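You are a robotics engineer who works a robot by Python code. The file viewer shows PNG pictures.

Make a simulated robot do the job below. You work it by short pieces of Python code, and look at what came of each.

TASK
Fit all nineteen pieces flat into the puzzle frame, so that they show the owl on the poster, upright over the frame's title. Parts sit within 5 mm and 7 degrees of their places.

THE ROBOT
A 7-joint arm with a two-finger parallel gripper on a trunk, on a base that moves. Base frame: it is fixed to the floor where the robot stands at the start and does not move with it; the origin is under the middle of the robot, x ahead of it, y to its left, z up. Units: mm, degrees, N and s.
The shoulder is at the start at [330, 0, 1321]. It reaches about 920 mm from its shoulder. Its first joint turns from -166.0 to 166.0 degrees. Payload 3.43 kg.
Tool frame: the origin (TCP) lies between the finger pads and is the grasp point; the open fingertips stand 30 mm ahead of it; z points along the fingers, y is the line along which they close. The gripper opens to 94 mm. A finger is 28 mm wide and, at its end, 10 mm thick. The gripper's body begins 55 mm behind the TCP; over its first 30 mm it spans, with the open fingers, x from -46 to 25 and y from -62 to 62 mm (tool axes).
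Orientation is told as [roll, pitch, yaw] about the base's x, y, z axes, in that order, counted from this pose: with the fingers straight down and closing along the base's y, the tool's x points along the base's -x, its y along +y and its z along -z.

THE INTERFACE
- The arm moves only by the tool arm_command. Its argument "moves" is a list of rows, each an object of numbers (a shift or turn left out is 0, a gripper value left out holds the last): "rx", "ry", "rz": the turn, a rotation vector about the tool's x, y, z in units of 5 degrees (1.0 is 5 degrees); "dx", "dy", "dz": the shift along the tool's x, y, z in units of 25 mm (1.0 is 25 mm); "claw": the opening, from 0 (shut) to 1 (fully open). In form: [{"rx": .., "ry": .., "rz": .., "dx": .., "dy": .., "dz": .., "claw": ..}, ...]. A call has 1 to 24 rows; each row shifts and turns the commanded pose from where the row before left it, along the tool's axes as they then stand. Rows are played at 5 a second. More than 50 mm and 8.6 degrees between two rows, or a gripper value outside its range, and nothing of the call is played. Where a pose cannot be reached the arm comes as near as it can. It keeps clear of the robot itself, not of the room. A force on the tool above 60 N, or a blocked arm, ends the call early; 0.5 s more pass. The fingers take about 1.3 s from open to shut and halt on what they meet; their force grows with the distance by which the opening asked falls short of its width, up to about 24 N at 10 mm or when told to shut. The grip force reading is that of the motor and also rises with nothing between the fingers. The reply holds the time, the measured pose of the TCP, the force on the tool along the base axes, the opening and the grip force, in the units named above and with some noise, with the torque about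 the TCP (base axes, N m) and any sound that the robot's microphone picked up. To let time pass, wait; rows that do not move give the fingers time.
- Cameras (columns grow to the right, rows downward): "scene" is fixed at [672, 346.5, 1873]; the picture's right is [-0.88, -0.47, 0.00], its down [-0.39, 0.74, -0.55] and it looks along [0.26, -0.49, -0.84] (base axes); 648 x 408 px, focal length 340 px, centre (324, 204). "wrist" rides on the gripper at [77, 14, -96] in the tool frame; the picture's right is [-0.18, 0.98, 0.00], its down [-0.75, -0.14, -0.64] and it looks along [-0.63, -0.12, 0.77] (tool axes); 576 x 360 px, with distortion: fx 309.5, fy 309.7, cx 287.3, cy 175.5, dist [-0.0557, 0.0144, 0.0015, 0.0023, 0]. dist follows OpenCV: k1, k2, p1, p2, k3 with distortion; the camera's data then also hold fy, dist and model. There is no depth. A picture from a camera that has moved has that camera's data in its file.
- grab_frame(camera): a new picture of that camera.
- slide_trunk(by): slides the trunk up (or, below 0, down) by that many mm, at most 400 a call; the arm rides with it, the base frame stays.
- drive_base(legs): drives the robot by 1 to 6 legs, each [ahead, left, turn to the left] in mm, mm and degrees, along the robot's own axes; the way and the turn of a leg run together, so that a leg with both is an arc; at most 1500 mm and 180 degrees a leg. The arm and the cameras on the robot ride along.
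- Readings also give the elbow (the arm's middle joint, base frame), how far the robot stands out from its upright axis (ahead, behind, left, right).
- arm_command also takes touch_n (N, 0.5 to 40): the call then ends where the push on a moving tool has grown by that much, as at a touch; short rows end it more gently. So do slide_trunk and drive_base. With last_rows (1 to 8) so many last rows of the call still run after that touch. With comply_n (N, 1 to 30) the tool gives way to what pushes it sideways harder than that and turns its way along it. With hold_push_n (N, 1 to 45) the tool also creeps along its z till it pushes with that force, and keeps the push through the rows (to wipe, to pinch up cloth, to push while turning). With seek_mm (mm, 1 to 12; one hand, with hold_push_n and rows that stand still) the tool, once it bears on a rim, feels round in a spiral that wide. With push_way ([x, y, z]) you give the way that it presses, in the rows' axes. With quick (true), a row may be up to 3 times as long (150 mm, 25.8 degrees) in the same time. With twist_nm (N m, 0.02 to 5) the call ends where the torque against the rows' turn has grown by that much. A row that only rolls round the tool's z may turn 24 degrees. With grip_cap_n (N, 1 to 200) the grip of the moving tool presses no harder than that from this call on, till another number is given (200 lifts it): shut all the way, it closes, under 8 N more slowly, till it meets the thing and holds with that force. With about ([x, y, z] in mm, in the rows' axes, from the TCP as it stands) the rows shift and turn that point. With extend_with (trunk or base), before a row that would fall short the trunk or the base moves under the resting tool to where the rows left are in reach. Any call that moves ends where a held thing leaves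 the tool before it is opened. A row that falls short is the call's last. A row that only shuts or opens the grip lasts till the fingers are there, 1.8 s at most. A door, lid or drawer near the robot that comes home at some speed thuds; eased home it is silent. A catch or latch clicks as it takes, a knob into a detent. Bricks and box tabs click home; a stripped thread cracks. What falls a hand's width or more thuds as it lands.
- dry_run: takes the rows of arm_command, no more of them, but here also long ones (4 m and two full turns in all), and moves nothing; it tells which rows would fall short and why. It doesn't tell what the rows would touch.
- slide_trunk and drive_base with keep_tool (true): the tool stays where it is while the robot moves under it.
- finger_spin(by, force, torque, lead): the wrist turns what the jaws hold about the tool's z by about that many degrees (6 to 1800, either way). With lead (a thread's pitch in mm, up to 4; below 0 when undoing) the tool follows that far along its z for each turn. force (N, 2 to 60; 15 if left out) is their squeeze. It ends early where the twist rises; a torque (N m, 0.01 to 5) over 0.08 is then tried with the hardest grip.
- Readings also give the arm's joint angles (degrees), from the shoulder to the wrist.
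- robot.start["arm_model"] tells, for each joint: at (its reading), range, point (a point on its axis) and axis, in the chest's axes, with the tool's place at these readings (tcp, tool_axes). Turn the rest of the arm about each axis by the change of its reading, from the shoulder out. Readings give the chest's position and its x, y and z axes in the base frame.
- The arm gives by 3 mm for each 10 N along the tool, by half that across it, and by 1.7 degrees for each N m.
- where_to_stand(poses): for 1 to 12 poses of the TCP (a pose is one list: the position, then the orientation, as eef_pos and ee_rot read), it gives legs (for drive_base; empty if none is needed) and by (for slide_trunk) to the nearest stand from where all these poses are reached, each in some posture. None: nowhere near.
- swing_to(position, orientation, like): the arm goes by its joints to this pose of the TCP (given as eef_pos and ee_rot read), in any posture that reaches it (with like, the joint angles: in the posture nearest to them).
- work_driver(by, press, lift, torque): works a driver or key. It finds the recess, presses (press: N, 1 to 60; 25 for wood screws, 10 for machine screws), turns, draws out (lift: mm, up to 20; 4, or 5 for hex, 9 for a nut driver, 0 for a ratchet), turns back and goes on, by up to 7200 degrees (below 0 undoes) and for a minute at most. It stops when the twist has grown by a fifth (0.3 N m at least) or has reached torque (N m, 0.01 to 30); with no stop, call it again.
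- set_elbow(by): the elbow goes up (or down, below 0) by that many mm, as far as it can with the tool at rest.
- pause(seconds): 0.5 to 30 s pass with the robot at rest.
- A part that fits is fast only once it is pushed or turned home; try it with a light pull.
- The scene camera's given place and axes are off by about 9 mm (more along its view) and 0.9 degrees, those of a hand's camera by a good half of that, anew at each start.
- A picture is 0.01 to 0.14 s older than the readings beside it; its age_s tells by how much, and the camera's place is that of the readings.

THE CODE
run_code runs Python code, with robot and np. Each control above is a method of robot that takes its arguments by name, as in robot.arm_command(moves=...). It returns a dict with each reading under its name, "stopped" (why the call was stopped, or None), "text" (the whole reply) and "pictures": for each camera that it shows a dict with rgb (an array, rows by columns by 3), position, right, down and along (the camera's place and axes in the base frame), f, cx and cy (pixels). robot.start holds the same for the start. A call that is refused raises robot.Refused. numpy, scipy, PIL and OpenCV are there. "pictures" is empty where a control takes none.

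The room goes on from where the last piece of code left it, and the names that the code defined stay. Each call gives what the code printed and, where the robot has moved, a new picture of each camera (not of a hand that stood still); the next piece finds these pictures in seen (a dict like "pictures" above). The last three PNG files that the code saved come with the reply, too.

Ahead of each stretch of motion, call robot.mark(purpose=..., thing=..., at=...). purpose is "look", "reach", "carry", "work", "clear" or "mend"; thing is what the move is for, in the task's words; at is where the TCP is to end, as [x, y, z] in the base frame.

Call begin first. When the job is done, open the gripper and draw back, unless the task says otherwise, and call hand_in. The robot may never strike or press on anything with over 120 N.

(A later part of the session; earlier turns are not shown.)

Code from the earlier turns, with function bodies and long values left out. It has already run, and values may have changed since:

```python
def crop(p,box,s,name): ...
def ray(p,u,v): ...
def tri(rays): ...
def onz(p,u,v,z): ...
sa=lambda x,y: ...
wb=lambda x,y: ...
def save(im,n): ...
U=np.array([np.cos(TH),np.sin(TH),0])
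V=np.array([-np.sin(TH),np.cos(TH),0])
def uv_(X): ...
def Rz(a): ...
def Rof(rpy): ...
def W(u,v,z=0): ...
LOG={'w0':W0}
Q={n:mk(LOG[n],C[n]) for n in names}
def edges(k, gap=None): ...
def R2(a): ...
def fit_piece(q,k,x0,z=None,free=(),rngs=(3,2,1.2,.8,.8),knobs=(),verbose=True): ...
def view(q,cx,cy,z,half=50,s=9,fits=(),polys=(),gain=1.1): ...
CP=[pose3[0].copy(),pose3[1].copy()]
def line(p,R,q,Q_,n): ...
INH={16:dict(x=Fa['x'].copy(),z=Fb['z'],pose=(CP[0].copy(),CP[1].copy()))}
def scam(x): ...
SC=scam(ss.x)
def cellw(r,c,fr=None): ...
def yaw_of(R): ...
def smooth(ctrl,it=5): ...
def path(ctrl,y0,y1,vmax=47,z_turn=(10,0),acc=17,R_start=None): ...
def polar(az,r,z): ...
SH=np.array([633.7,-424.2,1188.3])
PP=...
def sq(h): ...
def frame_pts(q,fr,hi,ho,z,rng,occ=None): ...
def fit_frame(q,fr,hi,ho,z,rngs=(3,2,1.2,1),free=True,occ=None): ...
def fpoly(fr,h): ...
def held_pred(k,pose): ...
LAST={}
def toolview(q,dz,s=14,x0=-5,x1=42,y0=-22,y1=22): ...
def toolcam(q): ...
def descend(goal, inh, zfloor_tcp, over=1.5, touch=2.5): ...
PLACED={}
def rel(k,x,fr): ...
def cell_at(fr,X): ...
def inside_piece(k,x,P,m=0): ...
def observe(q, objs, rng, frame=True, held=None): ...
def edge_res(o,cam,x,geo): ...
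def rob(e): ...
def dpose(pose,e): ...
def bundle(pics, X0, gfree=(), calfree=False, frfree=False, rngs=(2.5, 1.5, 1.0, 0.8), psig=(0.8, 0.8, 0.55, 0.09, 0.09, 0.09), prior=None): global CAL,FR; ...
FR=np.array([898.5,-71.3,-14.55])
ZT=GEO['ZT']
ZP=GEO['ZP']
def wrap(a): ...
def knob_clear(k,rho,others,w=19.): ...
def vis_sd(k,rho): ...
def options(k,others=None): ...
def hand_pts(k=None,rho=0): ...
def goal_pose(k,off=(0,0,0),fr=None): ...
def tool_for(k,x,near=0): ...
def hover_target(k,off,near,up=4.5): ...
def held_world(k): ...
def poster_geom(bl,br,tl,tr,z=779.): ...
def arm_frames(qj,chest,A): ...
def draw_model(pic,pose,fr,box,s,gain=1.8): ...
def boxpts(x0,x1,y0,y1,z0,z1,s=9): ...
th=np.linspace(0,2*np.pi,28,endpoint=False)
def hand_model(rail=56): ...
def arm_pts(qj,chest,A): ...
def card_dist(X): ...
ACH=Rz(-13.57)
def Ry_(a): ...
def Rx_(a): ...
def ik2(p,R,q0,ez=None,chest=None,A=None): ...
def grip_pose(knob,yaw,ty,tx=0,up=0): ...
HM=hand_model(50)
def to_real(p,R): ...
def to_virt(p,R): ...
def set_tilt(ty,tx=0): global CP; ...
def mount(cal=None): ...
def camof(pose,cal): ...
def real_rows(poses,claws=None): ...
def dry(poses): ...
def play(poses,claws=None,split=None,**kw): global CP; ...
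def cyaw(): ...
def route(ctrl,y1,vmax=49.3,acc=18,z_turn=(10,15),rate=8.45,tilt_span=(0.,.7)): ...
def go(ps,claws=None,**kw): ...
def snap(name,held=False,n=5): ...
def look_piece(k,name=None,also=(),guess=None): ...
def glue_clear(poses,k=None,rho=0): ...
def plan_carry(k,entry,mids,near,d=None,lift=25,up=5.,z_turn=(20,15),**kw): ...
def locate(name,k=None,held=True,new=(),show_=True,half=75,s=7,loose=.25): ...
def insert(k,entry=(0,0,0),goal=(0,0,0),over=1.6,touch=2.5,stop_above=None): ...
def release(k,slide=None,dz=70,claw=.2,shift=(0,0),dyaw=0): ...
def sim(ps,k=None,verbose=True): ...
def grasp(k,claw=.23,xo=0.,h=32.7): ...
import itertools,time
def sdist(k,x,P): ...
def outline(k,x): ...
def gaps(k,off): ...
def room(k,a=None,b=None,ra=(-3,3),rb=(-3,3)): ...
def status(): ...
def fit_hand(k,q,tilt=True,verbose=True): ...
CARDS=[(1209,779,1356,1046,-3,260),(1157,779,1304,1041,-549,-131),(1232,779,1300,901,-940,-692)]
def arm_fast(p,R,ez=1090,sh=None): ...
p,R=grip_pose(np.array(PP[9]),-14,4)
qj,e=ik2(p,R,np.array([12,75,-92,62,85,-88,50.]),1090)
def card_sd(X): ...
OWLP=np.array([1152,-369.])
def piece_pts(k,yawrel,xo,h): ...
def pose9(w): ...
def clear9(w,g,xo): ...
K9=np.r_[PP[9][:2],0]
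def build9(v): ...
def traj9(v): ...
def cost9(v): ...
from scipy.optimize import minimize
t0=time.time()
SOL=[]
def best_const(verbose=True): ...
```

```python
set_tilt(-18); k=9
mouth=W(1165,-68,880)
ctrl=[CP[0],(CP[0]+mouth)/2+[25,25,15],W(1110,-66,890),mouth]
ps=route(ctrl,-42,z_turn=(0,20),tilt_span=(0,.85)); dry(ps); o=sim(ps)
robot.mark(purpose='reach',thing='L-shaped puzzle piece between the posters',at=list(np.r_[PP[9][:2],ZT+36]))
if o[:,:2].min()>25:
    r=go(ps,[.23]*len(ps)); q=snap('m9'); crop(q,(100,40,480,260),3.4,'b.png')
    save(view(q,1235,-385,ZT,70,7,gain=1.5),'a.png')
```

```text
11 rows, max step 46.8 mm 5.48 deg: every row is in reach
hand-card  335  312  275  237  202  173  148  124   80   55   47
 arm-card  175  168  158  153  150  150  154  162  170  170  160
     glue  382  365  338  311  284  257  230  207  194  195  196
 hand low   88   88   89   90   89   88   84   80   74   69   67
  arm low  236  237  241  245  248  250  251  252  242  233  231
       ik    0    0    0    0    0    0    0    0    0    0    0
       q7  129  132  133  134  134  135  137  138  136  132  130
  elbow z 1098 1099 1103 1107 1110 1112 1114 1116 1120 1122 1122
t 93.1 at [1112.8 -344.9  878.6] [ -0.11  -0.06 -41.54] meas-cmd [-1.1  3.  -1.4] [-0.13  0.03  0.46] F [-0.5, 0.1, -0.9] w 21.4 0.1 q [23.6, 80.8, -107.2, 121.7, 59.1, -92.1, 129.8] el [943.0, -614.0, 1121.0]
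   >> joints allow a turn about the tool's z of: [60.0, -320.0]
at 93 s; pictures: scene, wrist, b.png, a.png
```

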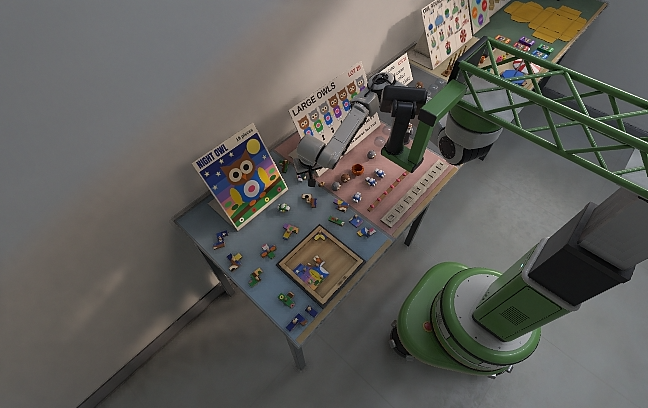

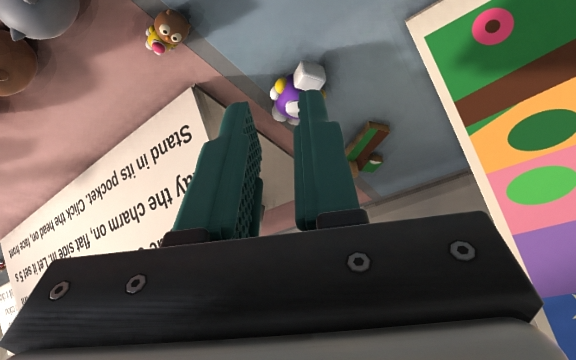

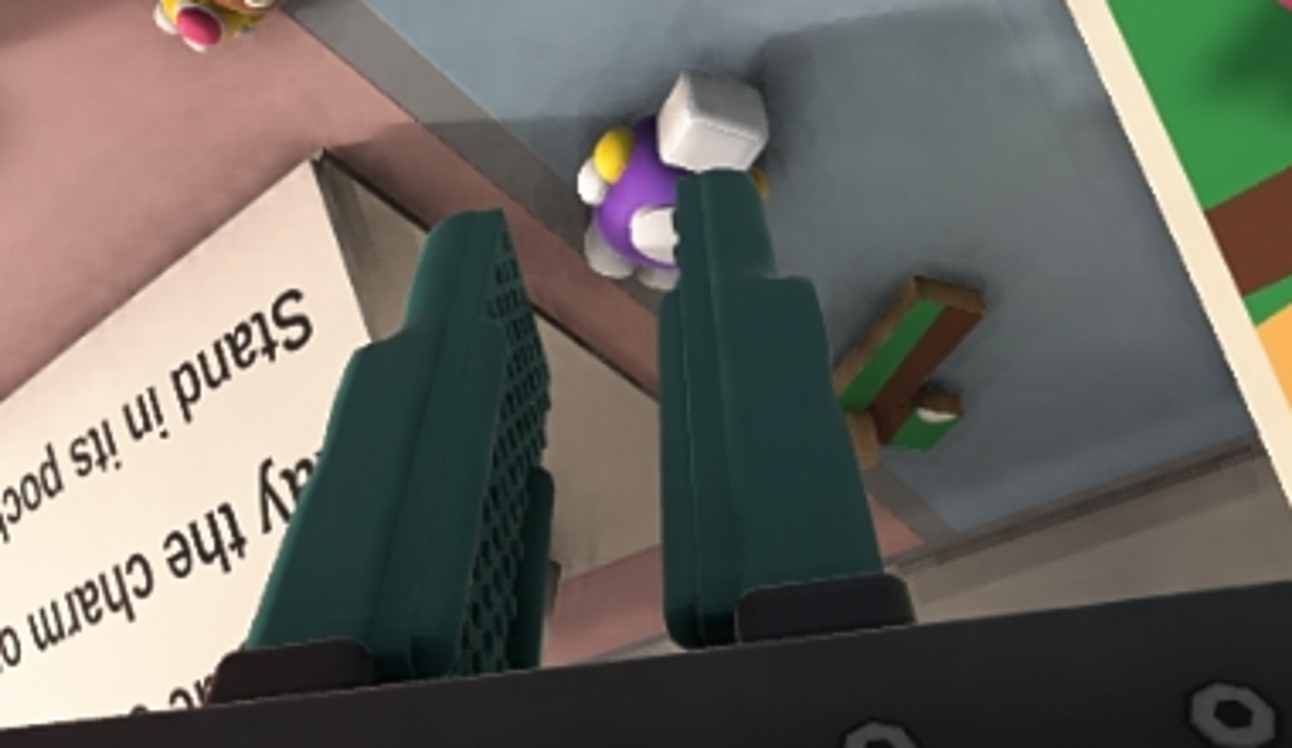

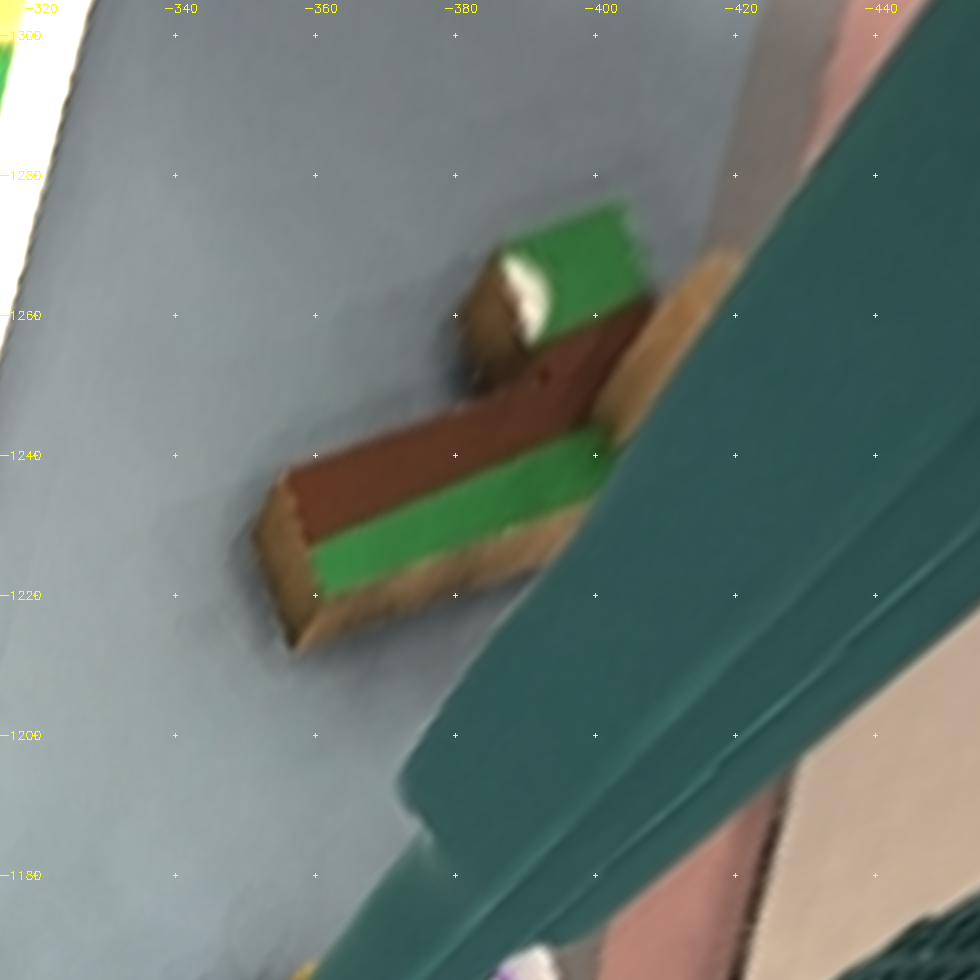

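```python
q=LOG['m9']; F=fit_piece(q,9,(1246,-404,-160),z=ZT,rngs=(4,3,2,1.2,.8)); PP[9]=tuple(F['x']); K9=np.r_[PP[9][:2],0]; print(uv_(K9))
def on_card(q,px,i):
    u0,z0,u1,z1,v0,v1=CARDS[i]; o,d=ray(q,*px); n=-(z1-z0)*U+(u1-u0)*np.array([0,0,1.]); return uv_(o+d*((W(u0,0,z0)-o)@n)/(d@n))
bb=lambda x,y:(100+x/3.4-.5,40+y/3.4-.5)
print('NIGHT',uv_(onz(q,405,22,781)),[on_card(q,p,0) for p in[(405,22),bb(1067,0),bb(1292,508),(530,296)]])
print('LARGE',uv_(onz(q,*bb(311,162),781)),[on_card(q,p,1) for p in[bb(311,162),bb(372,343)]],'base',uv_(onz(q,*bb(655,395),781)),uv_(onz(q,*bb(328,152),781)))
print('owl',tri([ray(SC,*sa(650,335)),ray(q,*bb(668,232))]),tri([ray(Q['w0'],*wb(170,718)),ray(q,*bb(712,130))]),onz(q,*bb(660,200),795))
save(view(q,1235,-385,ZT,70,7,[(9,F)],gain=1.5),'a.png')
```

```text
piece 9 [1245.88 -404.93 -159.58] z 787.0 gap 0.52 rms 0.15 n 24/28 sd [0.36 0.13 0.5 ]
[1307.  -91.    0.]
NIGHT [1204.   -1.  781.] [array([1207.,   -1.,  776.]), array([1213.,   -1.,  787.]), array([1259.,   -1.,  869.]), array([1288.,    1.,  922.])]
LARGE [1157. -134.  781.] [array([1157., -135.,  780.]), array([1177., -135.,  815.])] base [1268. -130.  781.] [1157. -129.  781.]
owl (array([1131.93395215, -356.22314918,  822.79256875]), [3.5, 3.5]) (array([1144.57353629, -351.18341505,  786.4515604 ]), [2.2, 2.2]) [1144.6051413  -367.00358053  795.        ]
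at 93 s; pictures: a.png
```

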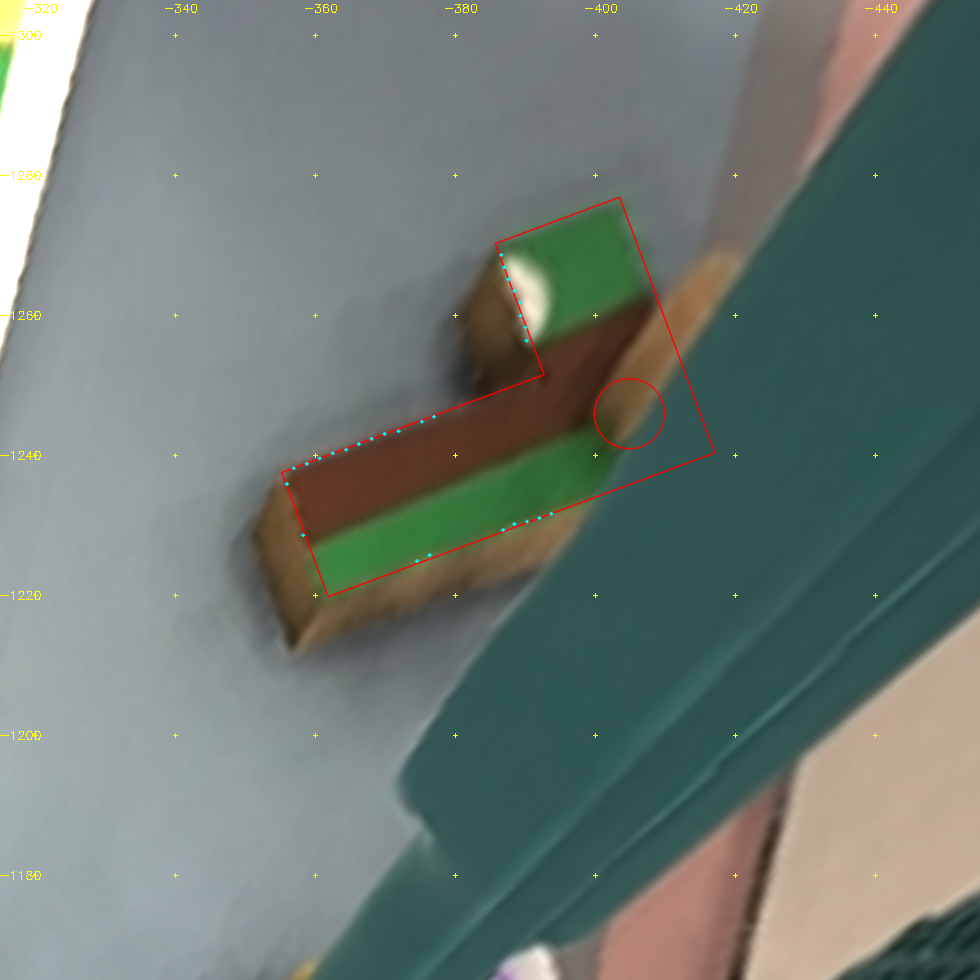

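```python
CARDS=[(1207,779,1355,1046,-2,260),(1157,779,1304,1041,-549,-131),(1232,779,1300,901,-940,-692)]
OWLP=np.array([1147,-366.])
yaw,ty=-42,-18; tip=K9-np.r_[R2(yaw)@[-8,0],0]; g9=np.array([tip@U,tip@V,ZT+2+14*abs(np.sin(np.radians(ty))),yaw,ty,0]); print(g9.round(1))
WS=[g9]
for du,z in((-5,g9[2]+15),(-20,828),(-48,847),(-90,851),(-150,850)):
    c,v=max((min(card_sd(pose9(w)[0]+HM@pose9(w)[1].T).min(),25)-.03*abs(v-WS[-1][1]),v) for v in (np.arange(g9[1],g9[1]+4.1,1) if du==-5 else np.arange(-90,-54,1.)) for w in [np.array([g9[0]+du,v,z,yaw,ty,0])])
    WS.append(np.array([g9[0]+du,v,z,yaw,ty,0]))
for a,b in zip(WS[:-1],WS[1:]):
    for t in(0,.5):
        w=a+(b-a)*t; h,ar,pc,ow,zl=clear9(w,g9,0); print(w.round(0),'hand %.0f arm %.0f piece %.0f owl %.0f low %.0f'%(h.min(),ar.min(),pc.min(),ow.min(),zl-779))
D9=np.array([-1,2,-.5]); Q9=Rof([0,0,-42.3])
vp=lambda w:W(w[0],w[1],w[2]+30)-D9
pts=[vp(WS[4])*.5+CP[0]*.5,vp(WS[4]),vp((WS[4]+WS[3])/2),vp(WS[3]),vp((WS[3]+WS[2])/2),vp(WS[2]),vp((WS[2]+WS[1])/2),vp(WS[1])]
ps=[(p,Q9) for p in pts]; dry(ps); o=sim(ps)
```

```text
[1313.9  -95.2  793.3  -42.   -18.     0. ]
[1314.  -95.  793.  -42.  -18.    0.] hand 9 arm 24 piece 75 owl 47 low 0
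[1311.  -93.  801.  -42.  -18.    0.] hand 7 arm 27 piece 70 owl 45 low 8
[1309.  -91.  808.  -42.  -18.    0.] hand 6 arm 32 piece 64 owl 43 low 15
[1301.  -86.  818.  -42.  -18.    0.] hand 9 arm 42 piece 53 owl 39 low 25
[1294.  -81.  828.  -42.  -18.    0.] hand 11 arm 53 piece 42 owl 36 low 35
[1280.  -74.  838.  -42.  -18.    0.] hand 15 arm 69 piece 27 owl 31 low 44
[1266.  -68.  847.  -42.  -18.    0.] hand 20 arm 86 piece 16 owl 31 low 54
[1245.  -68.  849.  -42.  -18.    0.] hand 30 arm 100 piece 24 owl 27 low 56
[1224.  -68.  851.  -42.  -18.    0.] hand 32 arm 116 piece 38 owl 29 low 58
[1194.  -68.  850.  -42.  -18.    0.] hand 37 arm 138 piece 47 owl 28 low 57
8 rows, max step 30.2 mm 0.30 deg: every row is in reach
hand-card   36   31   28   19   13   10    7    5
 arm-card  137  114   99   84   68   52   41   31
     glue  200  206  209  214  211  209  205  202
 hand low   67   68   66   64   55   45   35   26
  arm low  230  230  227  224  214  205  195  185
       ik    0    0    0    0    0    0    0    0
       q7  126  121  118  115  113  111  109  108
  elbow z 1125 1128 1129 1129 1125 1121 1116 1111
at 93 s; pictures: scene, wrist
```

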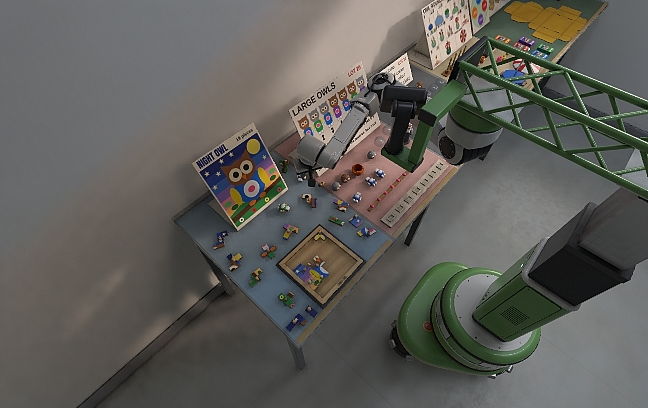

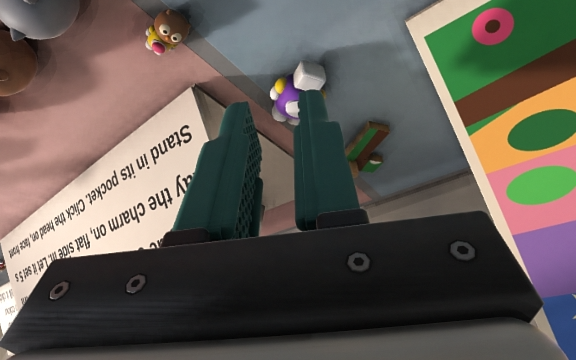

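```python
HM0=HM.copy(); HM=np.vstack([HM0,boxpts(-14,14,-30,30,13,30),boxpts(-15,15,-38,38,-55,13)])
res_=[]
for yaw in(-30,-36,-42):
  for ty in(-12,-18):
    for xo in(-7,0,6):
      for yo in(6,9):
        tip=K9-np.r_[R2(yaw)@[xo,-yo],0]; g=np.array([tip@U,tip@V,ZT+2+14*abs(np.sin(np.radians(ty))),yaw,ty,0]); ws=[g]
        for du,z in((-5,g[2]+15),(-20,828),(-48,847),(-90,851)):
            c,v=max((min(card_sd(pose9(w)[0]+HM[::2]@pose9(w)[1].T).min(),25)-.03*abs(v-ws[-1][1]),v) for v in (np.arange(g[1],g[1]+3.1,3) if du==-5 else np.arange(-90,-54,2.)) for w in [np.array([g[0]+du,v,z,yaw,ty,0])])
            ws.append(np.array([g[0]+du,v,z,yaw,ty,0]))
        cl=[min(x.min() for x in clear9(a+(b-a)*t,g,0)[:2]) for a,b in zip(ws[:-1],ws[1:]) for t in(0,.5)]
        res_.append((min(cl),yaw,ty,xo,yo,np.round(cl),ws))
res_.sort(key=lambda a:-a[0])
for o in res_[:10]: print(round(o[0],1),o[1:6],[int(w[1]) for w in o[6]])
```

```text
11.7 (-36, -18, -7, 9, array([13., 13., 12., 12., 12., 15., 18., 23.])) [-85, -82, -78, -66, -66]
11.0 (-36, -18, 0, 9, array([12., 11., 11., 11., 13., 16., 20., 25.])) [-83, -80, -76, -66, -66]
10.8 (-36, -12, 6, 9, array([13., 13., 12., 11., 12., 16., 18., 26.])) [-80, -77, -72, -64, -64]
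10.8 (-42, -18, -7, 6, array([12., 12., 11., 11., 11., 14., 19., 24.])) [-89, -86, -82, -68, -68]
10.8 (-36, -18, 6, 6, array([11., 11., 11., 11., 14., 16., 21., 28.])) [-83, -80, -74, -66, -66]
10.4 (-30, -12, 0, 9, array([12., 11., 10., 11., 13., 15., 17., 20.])) [-82, -79, -70, -64, -64]
10.4 (-30, -12, 6, 9, array([11., 11., 10., 10., 14., 16., 19., 25.])) [-81, -78, -70, -62, -62]
10.3 (-36, -18, 6, 9, array([10., 12., 11., 11., 14., 16., 21., 27.])) [-80, -80, -74, -66, -66]
10.2 (-30, -18, 6, 9, array([11., 10., 11., 13., 14., 16., 20., 27.])) [-81, -78, -72, -64, -64]
10.2 (-30, -18, -7, 9, array([12., 11., 10., 11., 14., 15., 18., 23.])) [-84, -81, -74, -64, -64]
at 93 s; pictures: none, as the robot has not moved
```

```python
WS=res_[0][6]; g9=WS[0]; Q9=Rof([0,0,-36.3])
pts=[vp(WS[4])*.5+CP[0]*.5,vp(WS[4]),vp((WS[4]+WS[3])/2),vp(WS[3]),vp((WS[3]+WS[2])/2),vp(WS[2]),vp((WS[2]+WS[1])/2),vp(WS[1])]
ps=[(p,Q9 if i else Rof([0,0,-39])) for i,p in enumerate(pts)]; LAST['y1']=-36.3
r=go(ps[:2],[.4]*2)
r=go(ps[2:],[.4]*6,touch_n=4)
look_piece(9); print(uv_(LAST['vis'][0]),WS[1].round(1))
```

```text
t 94.1 at [1175.3 -360.4  879.8] [ -0.15  -0.02 -36.26] meas-cmd [ 0.   2.4 -1.7] [-0.13  0.07  0.04] F [-0.2, 0.4, -0.4] w 37.2 0.0 q [22.5, 82.7, -106.1, 111.1, 60.7, -85.6, 116.0] el [949.0, -611.0, 1133.0]
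   >> joints allow a turn about the tool's z of: [80.0, -300.0]
t 99.0 at [1253.5 -397.4  836.8] [ -0.24  -0.07 -36.36] meas-cmd [-0.2  2.2 -2. ] [-0.24  0.08 -0.06] F [0.0, 0.3, 0.6] w 37.2 0.0 q [18.8, 79.8, -107.5, 91.1, 60.7, -76.5, 103.1] el [959.0, -586.0, 1113.0]
   >> joints allow a turn about the tool's z of: [120.0, -280.0]
piece 9 [1245.58 -405.76 -160.46] z 787.0 gap 0.52 rms 0.10 n 52/56 sd [0.1  0.07 0.18]
piece at [1245.65 -405.88 -160.48] dz 0.22 offset [-7.87 -8.47] above 50.0 rho 124.12
[1312.  -82.  837.] [1311.7  -82.8  808.3  -36.   -18.     0. ]
at 99 s; pictures: scene, wrist, a.png
```

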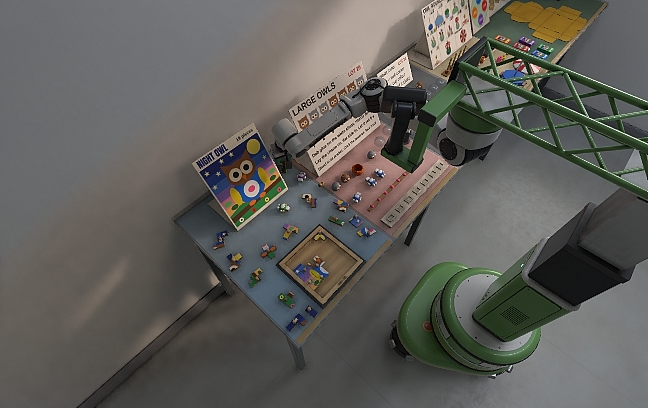

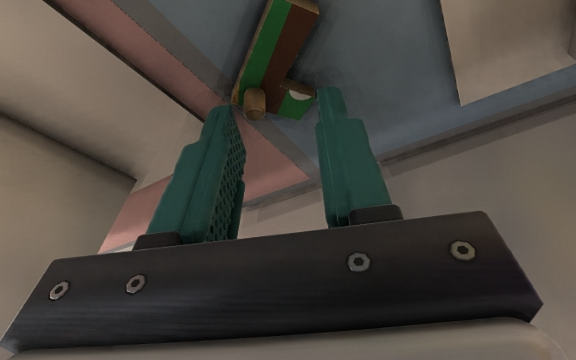

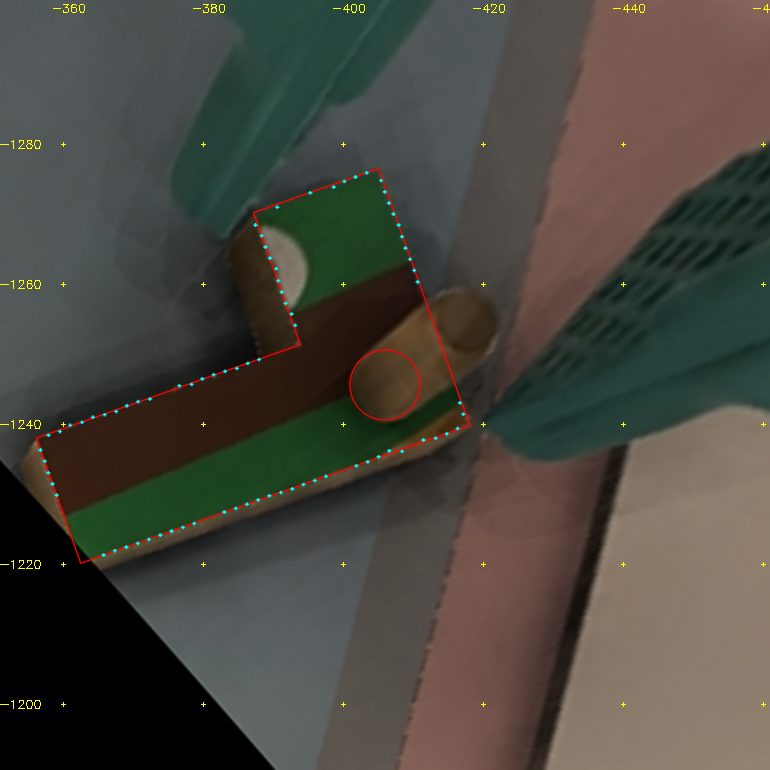

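```python
def grasp(k,claw=.23,xo=-3.,h=32.7,yo=0.):
    pv,Rv=LAST['vis']; x=LAST['pk']; y=yaw_of(Rv); d=np.r_[x[:2]-R2(y)@np.array([xo,yo]),ZT+h]-pv; Q_=CP[1]; p=CP[0].copy()
    ps=[(p+d*[.8,.8,.3],Q_),(p+d*[1,1,.72],Q_),(p+d*[1,1,.93],Q_),(p+d,Q_),(p+d,Q_),(p+d,Q_),(p+d,Q_)]
    r=play(ps,[claw]*4+[0]*3); LAST['g']=(k,xo,h,wrap(y-x[2])); measure_grasp(wide=abs(yo)>2); return r
def measure_grasp(wide=False):
    k,xo,h,rho=LAST['g']; q=snap('p%db'%k,True); zr=LAST['r']['pose'][0][2]-ZT; qq=toolcam(q)
    C=[fit_piece(qq,k,[xo+dx,0,-rho+da],z=-h,rngs=(3,2,1.2,.8),verbose=False) for da in(range(-30,31,5) if wide else(0,)) for dx in((-3,0,3) if wide else(0,))]
    F=max(C,key=lambda F:F['n']-10*abs(F['x'][1]))
    F=fit_piece(qq,k,F['x'],z=-h,rngs=(1.2,.8,.8),free=('z',),verbose=False)
    zs=np.array([h,zr,-F['z']]); ws=1/np.array([.55,.55,max(F['sd'][-1]*1.3,.3)])**2; zh=float(zs@ws/ws.sum())
    F=fit_piece(qq,k,F['x'],z=-zh,rngs=(1.2,.8,.8)); INH[k]=np.r_[F['x'],zh]
    print('in hand',INH[k].round(2),'expected yaw',round(-rho,2),'heights',zs.round(2))
    save(view(qq,0,0,-zh,55,7,[(k,F)],gain=min(2,130/np.percentile(q['rgb'][:200],70))),'a.png')
r=grasp(9,claw=.4,xo=-5.5,h=36.1,yo=-9)
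```

```text
t 101.2 at [1256.1 -401.9  822.8] [ -0.23  -0.06 -36.32] meas-cmd [ 0.5  2.2 -2.1] [-0.22  0.09 -0.02] F [0.4, -1.0, 0.5] w 9.1 24.1 q [18.8, 78.4, -108.1, 89.5, 59.5, -75.4, 102.3] el [959.0, -585.0, 1108.0]
   >> mean force: [0.08, -0.23, 0.8]
   >> joints allow a turn about the tool's z of: [120.0, -280.0]
piece 9 [  -5.34   -0.11 -117.78] z -35.9 gap 0.52 rms 0.08 n 44/46 sd [0.11 0.08 0.19]
in hand [  -5.34   -0.11 -117.78   35.91] expected yaw -124.12 heights [36.1  35.77 35.88]
at 101 s; pictures: scene, wrist, a.png
```

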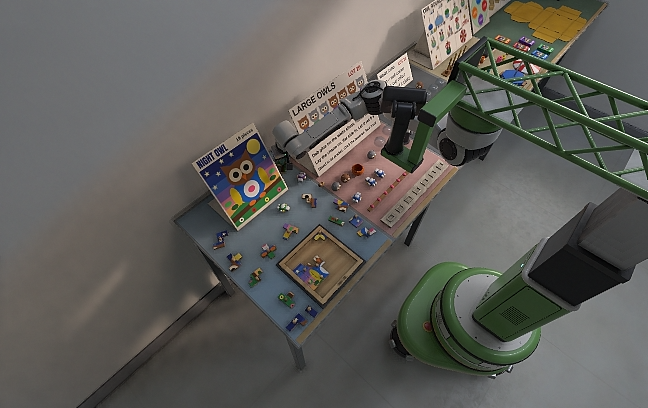

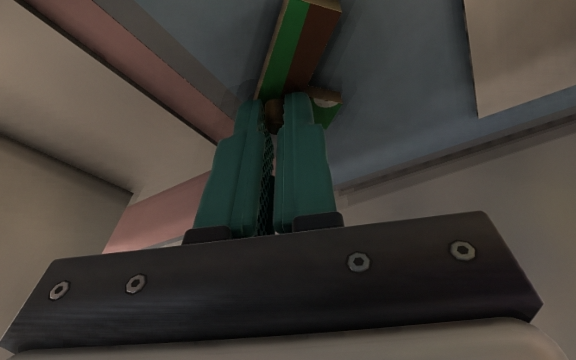

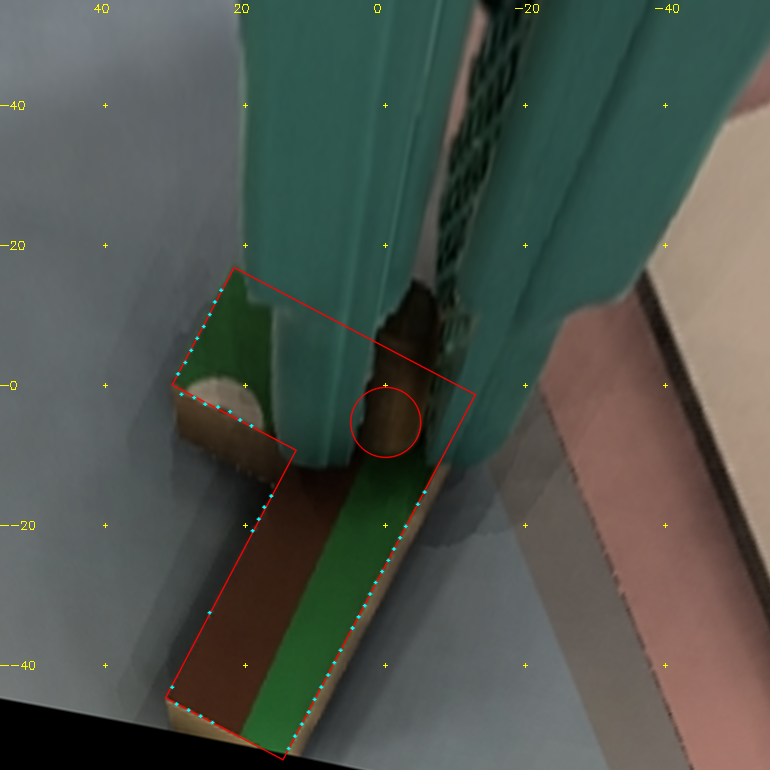

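```python
HM=HM0; k=9
out_pts=[CP[0]+[0,0,5]]+[vp(w) for w in(WS[1],(WS[2]+WS[1])/2,WS[2],(WS[3]+WS[2])/2,WS[3],(WS[4]+WS[3])/2+[0,0,1,0,0,0],WS[4]+[0,0,3,0,0,0])]
ps_out=[(p,CP[1]) for p in out_pts]; o=sim(ps_out,k)
status(); ENT=(0.8,-23,0); print(gaps(9,ENT),gaps(9,(-.3,0,0)))
```

```text
hand-card   11   11   10   11   14   18   24   33
 arm-card   26   32   41   49   65   81   96  113
     glue  201  205  207  209  211  214  210  208
 hand low    7   16   26   36   45   55   58   62
  arm low  175  184  194  204  214  223  227  232
       ik    0    0    0    0    0    0    0    0
       q7  102  103  104  105  108  110  113  116
  elbow z 1108 1112 1118 1123 1127 1131 1132 1133
{16: [-0.7, -0.0, -0.2], 15: [1.0, -0.7, 0.3], 17: [1.0, -0.7, -0.1], 18: [0.5, -0.1, 0.1], 7: [1.6, 0.2, -0.3]}
{'wall': np.float64(1.740000000000009), 16: np.float64(4.1229150688189), 15: np.float64(41.19151605990402), 18: np.float64(20.630490931825328), 7: np.float64(1.7054280964725415)} {'wall': np.float64(0.6400000000000006), 16: np.float64(0.6204024009102653), 15: np.float64(42.28050267151332), 18: np.float64(21.73049093182534), 7: np.float64(2.923157544502903)}
at 101 s; pictures: none, as the robot has not moved
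```

```python
robot.mark(purpose='carry',thing='L-shaped puzzle piece from between the posters',at=list(np.r_[cellw(7,0),828]))
r=play(ps_out,touch_n=4)
if not r['stopped']:
    DF=np.array([-1.,1.,0])
    d=np.array([-.5,1.]); d/=np.linalg.norm(d); dw=np.r_[R2(FR[2])@d,0]
    hv,ty=hover_target(k,ENT,103,5.); hv=hv-DF-dw*.8; st=hv-dw*1.8+[0,0,7]
    ps=route([CP[0],W(1120,-60,895),W(1000,60,895),st+[0,0,45],st],ty,z_turn=(60,22)); n=len(ps); ps+=[(st+(hv-st)*a,ps[-1][1]) for a in(.5,.8,1)]
    dry(ps); o=sim(ps,k)
```

```text
t 106.4 at [1175.6 -362.1  884.5] [ -0.26  -0.07 -36.31] meas-cmd [ 0.3  0.7 -0. ] [-0.24  0.1  -0.01] F [0.5, 0.8, 0.0] w 9.1 24.0 q [22.8, 82.6, -105.8, 111.3, 60.7, -85.9, 115.9] el [949.0, -613.0, 1134.0]
   >> joints allow a turn about the tool's z of: [80.0, -300.0]
27 rows, max step 22.8 mm 8.11 deg: every row is in reach
hand-card   33   40   50   66   84  104  123  141  158  172  185  198  213  227  243  260  276  290  304  317  327  336  333  329  328  328  328
 arm-card  123  142  161  173  171  170  168  166  164  162  160  159  157  157  156  156  158  160  163  167  172  176  173  171  171  171  170
     glue  206  204  203  202  198  195  195  201  208  218  228  239  251  263  276  291  306  321  338  355  373  386  384  380  380  380  379
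 hand low   63   65   67   69   70   71   72   72   72   72   72   72   72   72   72   71   71   71   70   69   65   57   37   25   22   20   18
  arm low  233  236  239  242  243  243  242  241  241  240  240  239  239  239  240  241  242  243  244  245  245  239  218  207  203  201  200
       ik    0    0    0    0    0    0    0    0    0    0    0    0    0    0    0    0    0    0    0    0    0    0    0    0    0    0    0
       q7  117  121  124  128  126  122  117  112  107  102   97   92   87   81   75   69   63   56   49   42   34   30   30   30   30   30   30
  elbow z 1132 1131 1130 1128 1123 1119 1115 1116 1117 1119 1122 1125 1128 1131 1135 1139 1143 1148 1152 1156 1158 1155 1139 1131 1129 1127 1126
at 106 s; pictures: scene, wrist
```

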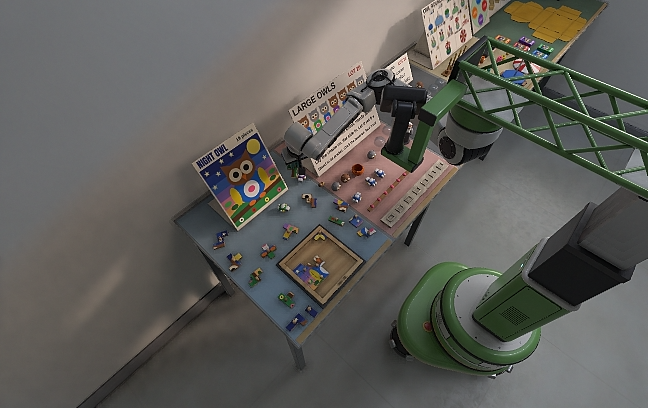

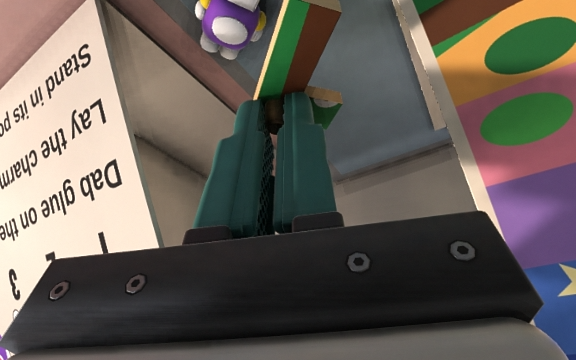

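```python
r=go(ps,split=n)
locate('h9',9); x,v,F=fit_hand(9,LOG['h9'])
```

```text
t 111.7 at [852.6   0.2 845.9] [  0.27   0.1  103.35] meas-cmd [-3.3 -0.4 -2.4] [-0.16  0.24  0.09] F [0.8, 0.3, -0.3] w 9.1 23.6 q [-17.3, 87.1, -116.7, 123.8, 61.8, -54.3, 32.9] el [998.0, -363.0, 1156.0]
   >> joints allow a turn about the tool's z of: [180.0, -120.0]
t 112.6 at [852.9   3.5 839.9] [  0.16  -0.07 103.23] meas-cmd [-2.7  1.  -1.5] [ 0.03  0.17 -0.03] F [-0.1, -0.4, 0.9] w 9.1 24.1 q [-17.6, 86.3, -117.1, 122.9, 61.2, -54.1, 32.7] el [1000.0, -363.0, 1148.0]
   >> joints allow a turn about the tool's z of: [180.0, -120.0]
located [853.35   1.61 840.74] [  0.19   0.01 103.24] shift [ 0.46 -1.85  0.83 -0.08  0.01  0.01] sd [0.12 0.19 0.13] vs cmd [-2.23 -0.82 -0.64] -0.01
   piece 15 n 93 [ 1.04 -0.05  0.18] was [ 0.99 -0.67  0.31] sd [0.15 0.13 0.15]
   piece 7 n 83 [ 1.32  0.27 -0.29] was [ 1.64  0.24 -0.34] sd [0.11 0.15 0.18]
   in hand now [  -5.41   -0.08 -117.53] n 56 rms 0.07 was [  -5.34   -0.11 -117.78   35.91]
   held piece vs slot [  0.32 -25.84  -0.01] top above placed tops 12.8
planar [  -5.41   -0.08 -117.53] | 6dof [  -5.48   -0.07 -117.52   35.9     0.14    0.12] sd [0.24 0.07 0.16 0.3  0.38 0.36]
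at 113 s; pictures: scene, wrist, a.png
```

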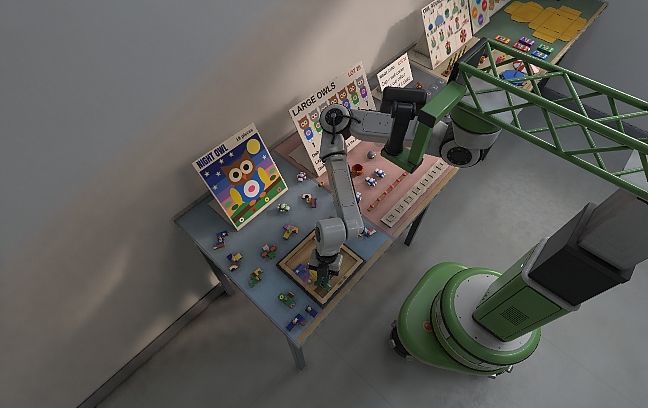

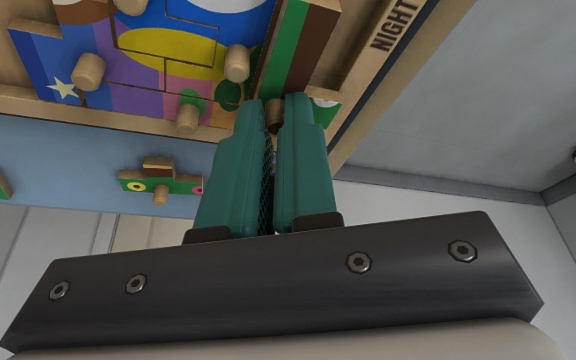

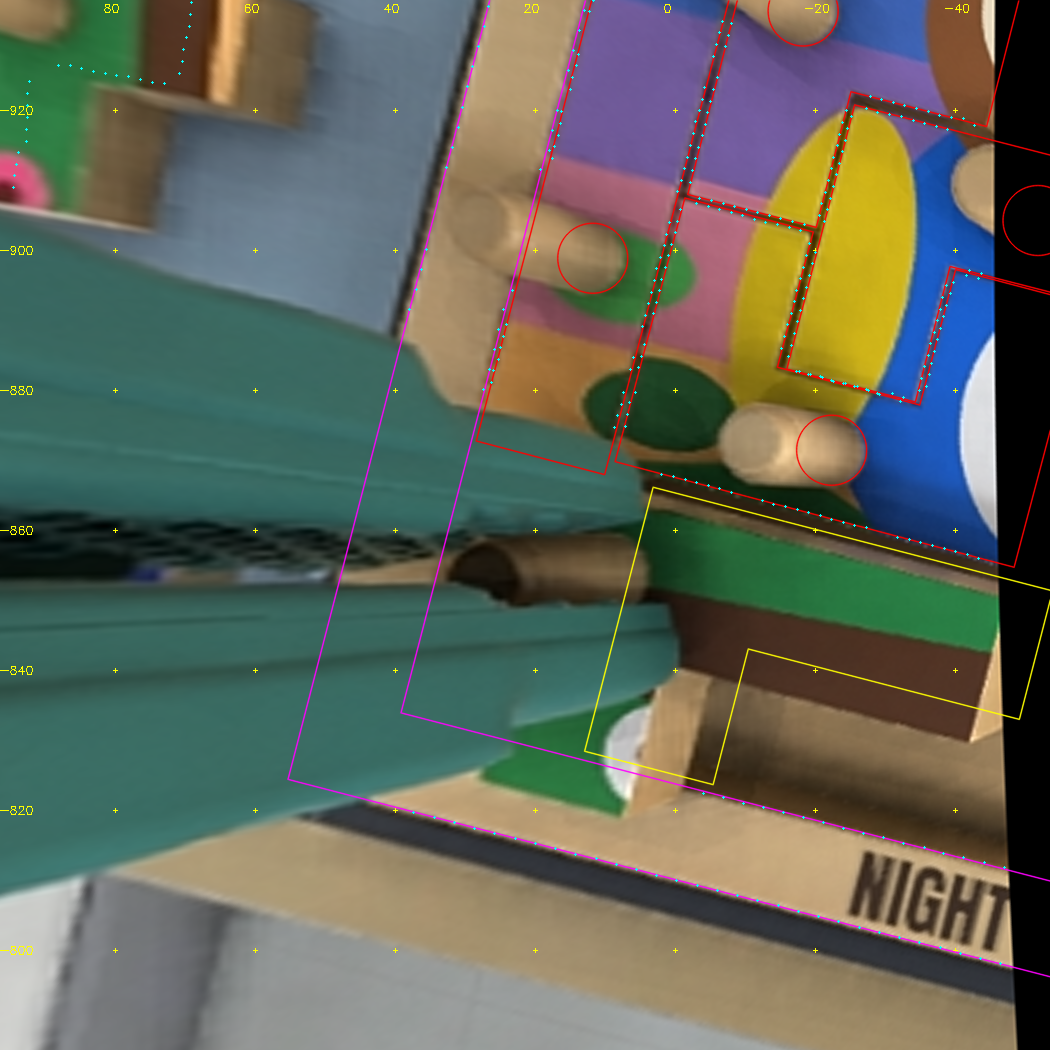

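```python
def steps(k,seq,**kw):
    # seq: (a,b,yaw,height of piece above its seat) per row, in slot coordinates; relative to the last picture
    pm,Rm=LAST['r']['pose']; y=yaw_of(Rm); o=CP[0]-pm; ps=[]
    for a,b,t,h in seq:
        xy,ty=tool_for(k,goal_pose(k,(a,b,t)),y); ps.append((np.r_[xy,ZP+INH[k][3]+h]+o,Rz(ty-y)@CP[1]))
    return play(ps,**kw)
INH[9][:3]=LAST['inh']
r=steps(9,[(.5,-25,0,11.5),(.5,-24.5,0,9),(.5,-24,0,6.5),(.3,-23.3,0,4.2),(-.1,-22.5,0,2.6),(-.35,-21.8,0,2.)],touch_n=3)
locate('i9',9)
```

```text
t 114.1 at [853.    6.2 829.7] [  0.18   0.02 103.3 ] meas-cmd [-2.8 -0.4 -0.9] [-0.06  0.18  0.28] F [-0.2, -0.5, 0.9] w 9.1 23.6 q [-18.2, 85.0, -117.8, 121.4, 60.3, -53.8, 32.4] el [996.0, -361.0, 1140.0]
   >> joints allow a turn about the tool's z of: [180.0, -130.0]
located [853.42   5.15 829.39] [  0.26   0.1  103.3 ] shift [ 0.4  -1.01 -0.33 -0.1   0.05  0.  ] sd [0.11 0.18 0.12] vs cmd [-2.44 -1.4  -1.21] 0.28
   piece 15 n 85 [1.11 0.22 0.13] was [ 1.04 -0.05  0.18] sd [0.14 0.12 0.14]
   piece 7 n 80 [ 0.98  0.37 -0.2 ] was [ 1.32  0.27 -0.29] sd [0.1  0.15 0.16]
   in hand now [  -5.3     0.   -117.34] n 56 rms 0.09 was [  -5.41   -0.08 -117.53   35.91]
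   held piece vs slot [ -0.5  -22.54   0.29] top above placed tops 1.4
at 114 s; pictures: scene, wrist, a.png
```

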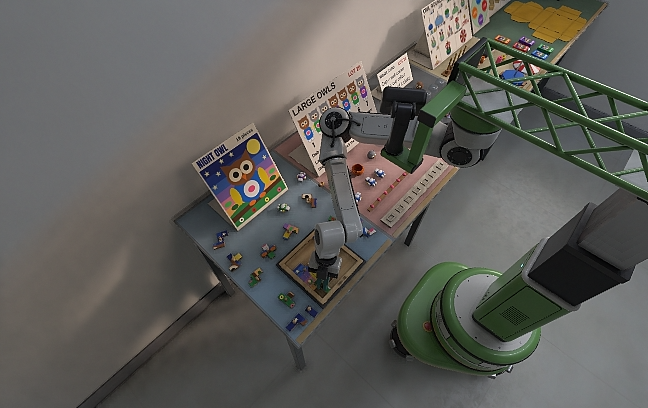

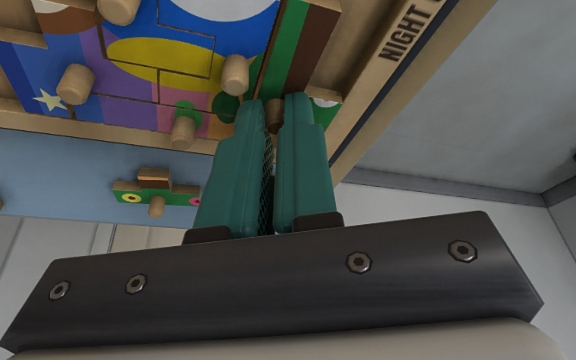

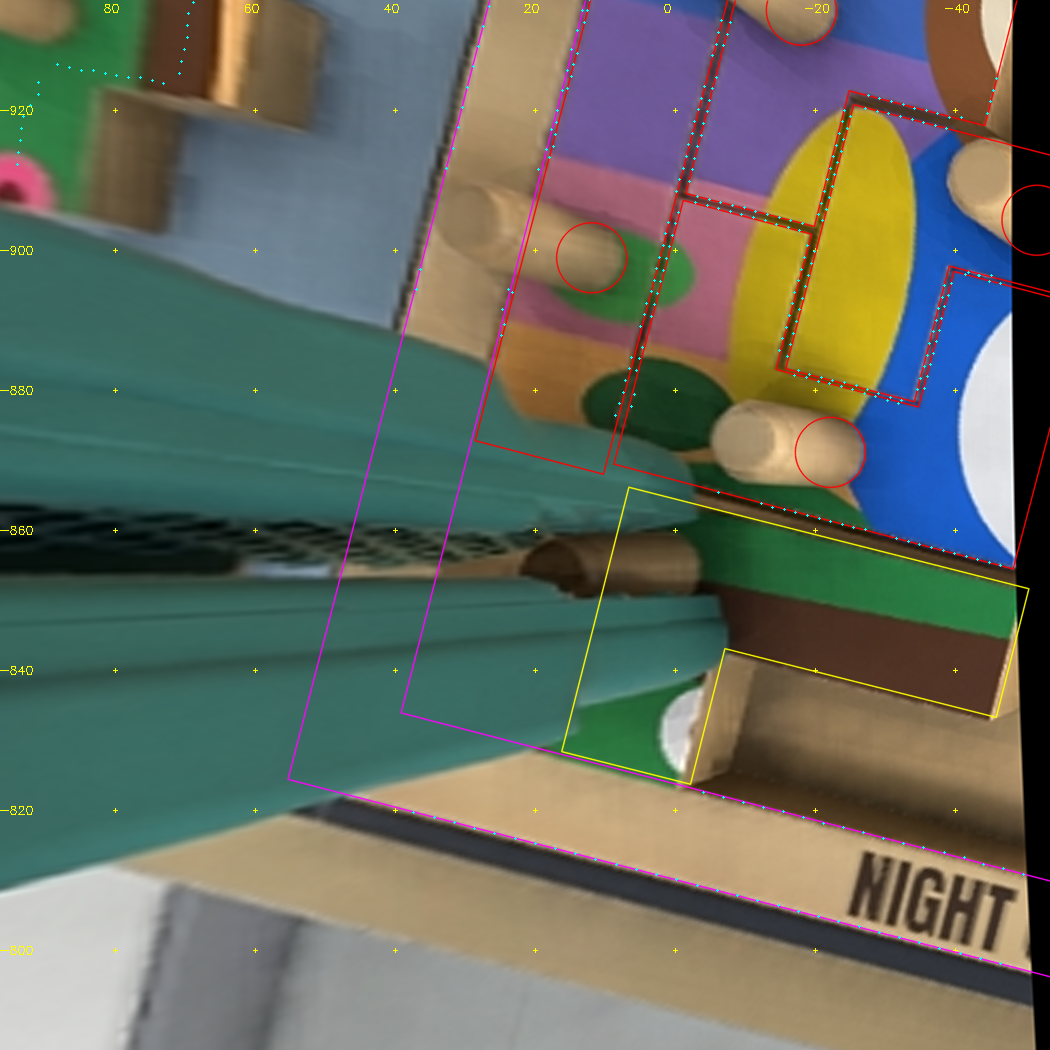

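```python
INH[9][:3]=LAST['inh']
r=steps(9,[(-.45,-19.5,.1,1.5),(-.45,-15,0,1.5),(-.4,-10,0,1.5),(-.3,-5,0,1.5),(.2,-1.5,0,1.5),(.8,0,0,1.3),(1.0,.2,0,.6),(1.0,.2,0,-.3),(1.0,.2,0,-1.2)],touch_n=3.5)
locate('d9',9,loose=.5)
```

```text
t 116.1 at [861.1  28.6 827. ] [  0.19   0.   102.84] meas-cmd [-1.9  0.6 -1. ] [-0.05  0.19  0.3 ] F [-0.7, -1.1, 2.7] w 9.1 23.9 q [-20.9, 84.5, -116.3, 117.0, 62.7, -53.6, 30.6] el [993.0, -345.0, 1138.0]
   >> joints allow a turn about the tool's z of: [180.0, -120.0]
located [861.24  27.69 827.5 ] [  0.23   0.05 102.79] shift [ 0.14 -0.89  0.5  -0.06  0.03 -0.05] sd [0.12 0.21 0.16] vs cmd [-1.78 -0.32 -0.47] 0.25
   piece 16 n 61 [ 0.68  0.73 -0.08] was [-0.66  0.36 -0.15] sd [0.17 0.16 0.31]
   piece 15 n 50 [0.83 0.09 0.18] was [1.11 0.22 0.13] sd [0.21 0.18 0.3 ]
   piece 7 n 63 [ 0.73  0.51 -0.25] was [ 0.98  0.37 -0.2 ] sd [0.13 0.19 0.28]
   in hand now [  -5.26    0.06 -117.29] n 54 rms 0.12 was [  -5.3     0.   -117.34   35.91]
   held piece vs slot [ 1.26  1.32 -0.02] top above placed tops -0.5
at 116 s; pictures: scene, wrist, a.png
```

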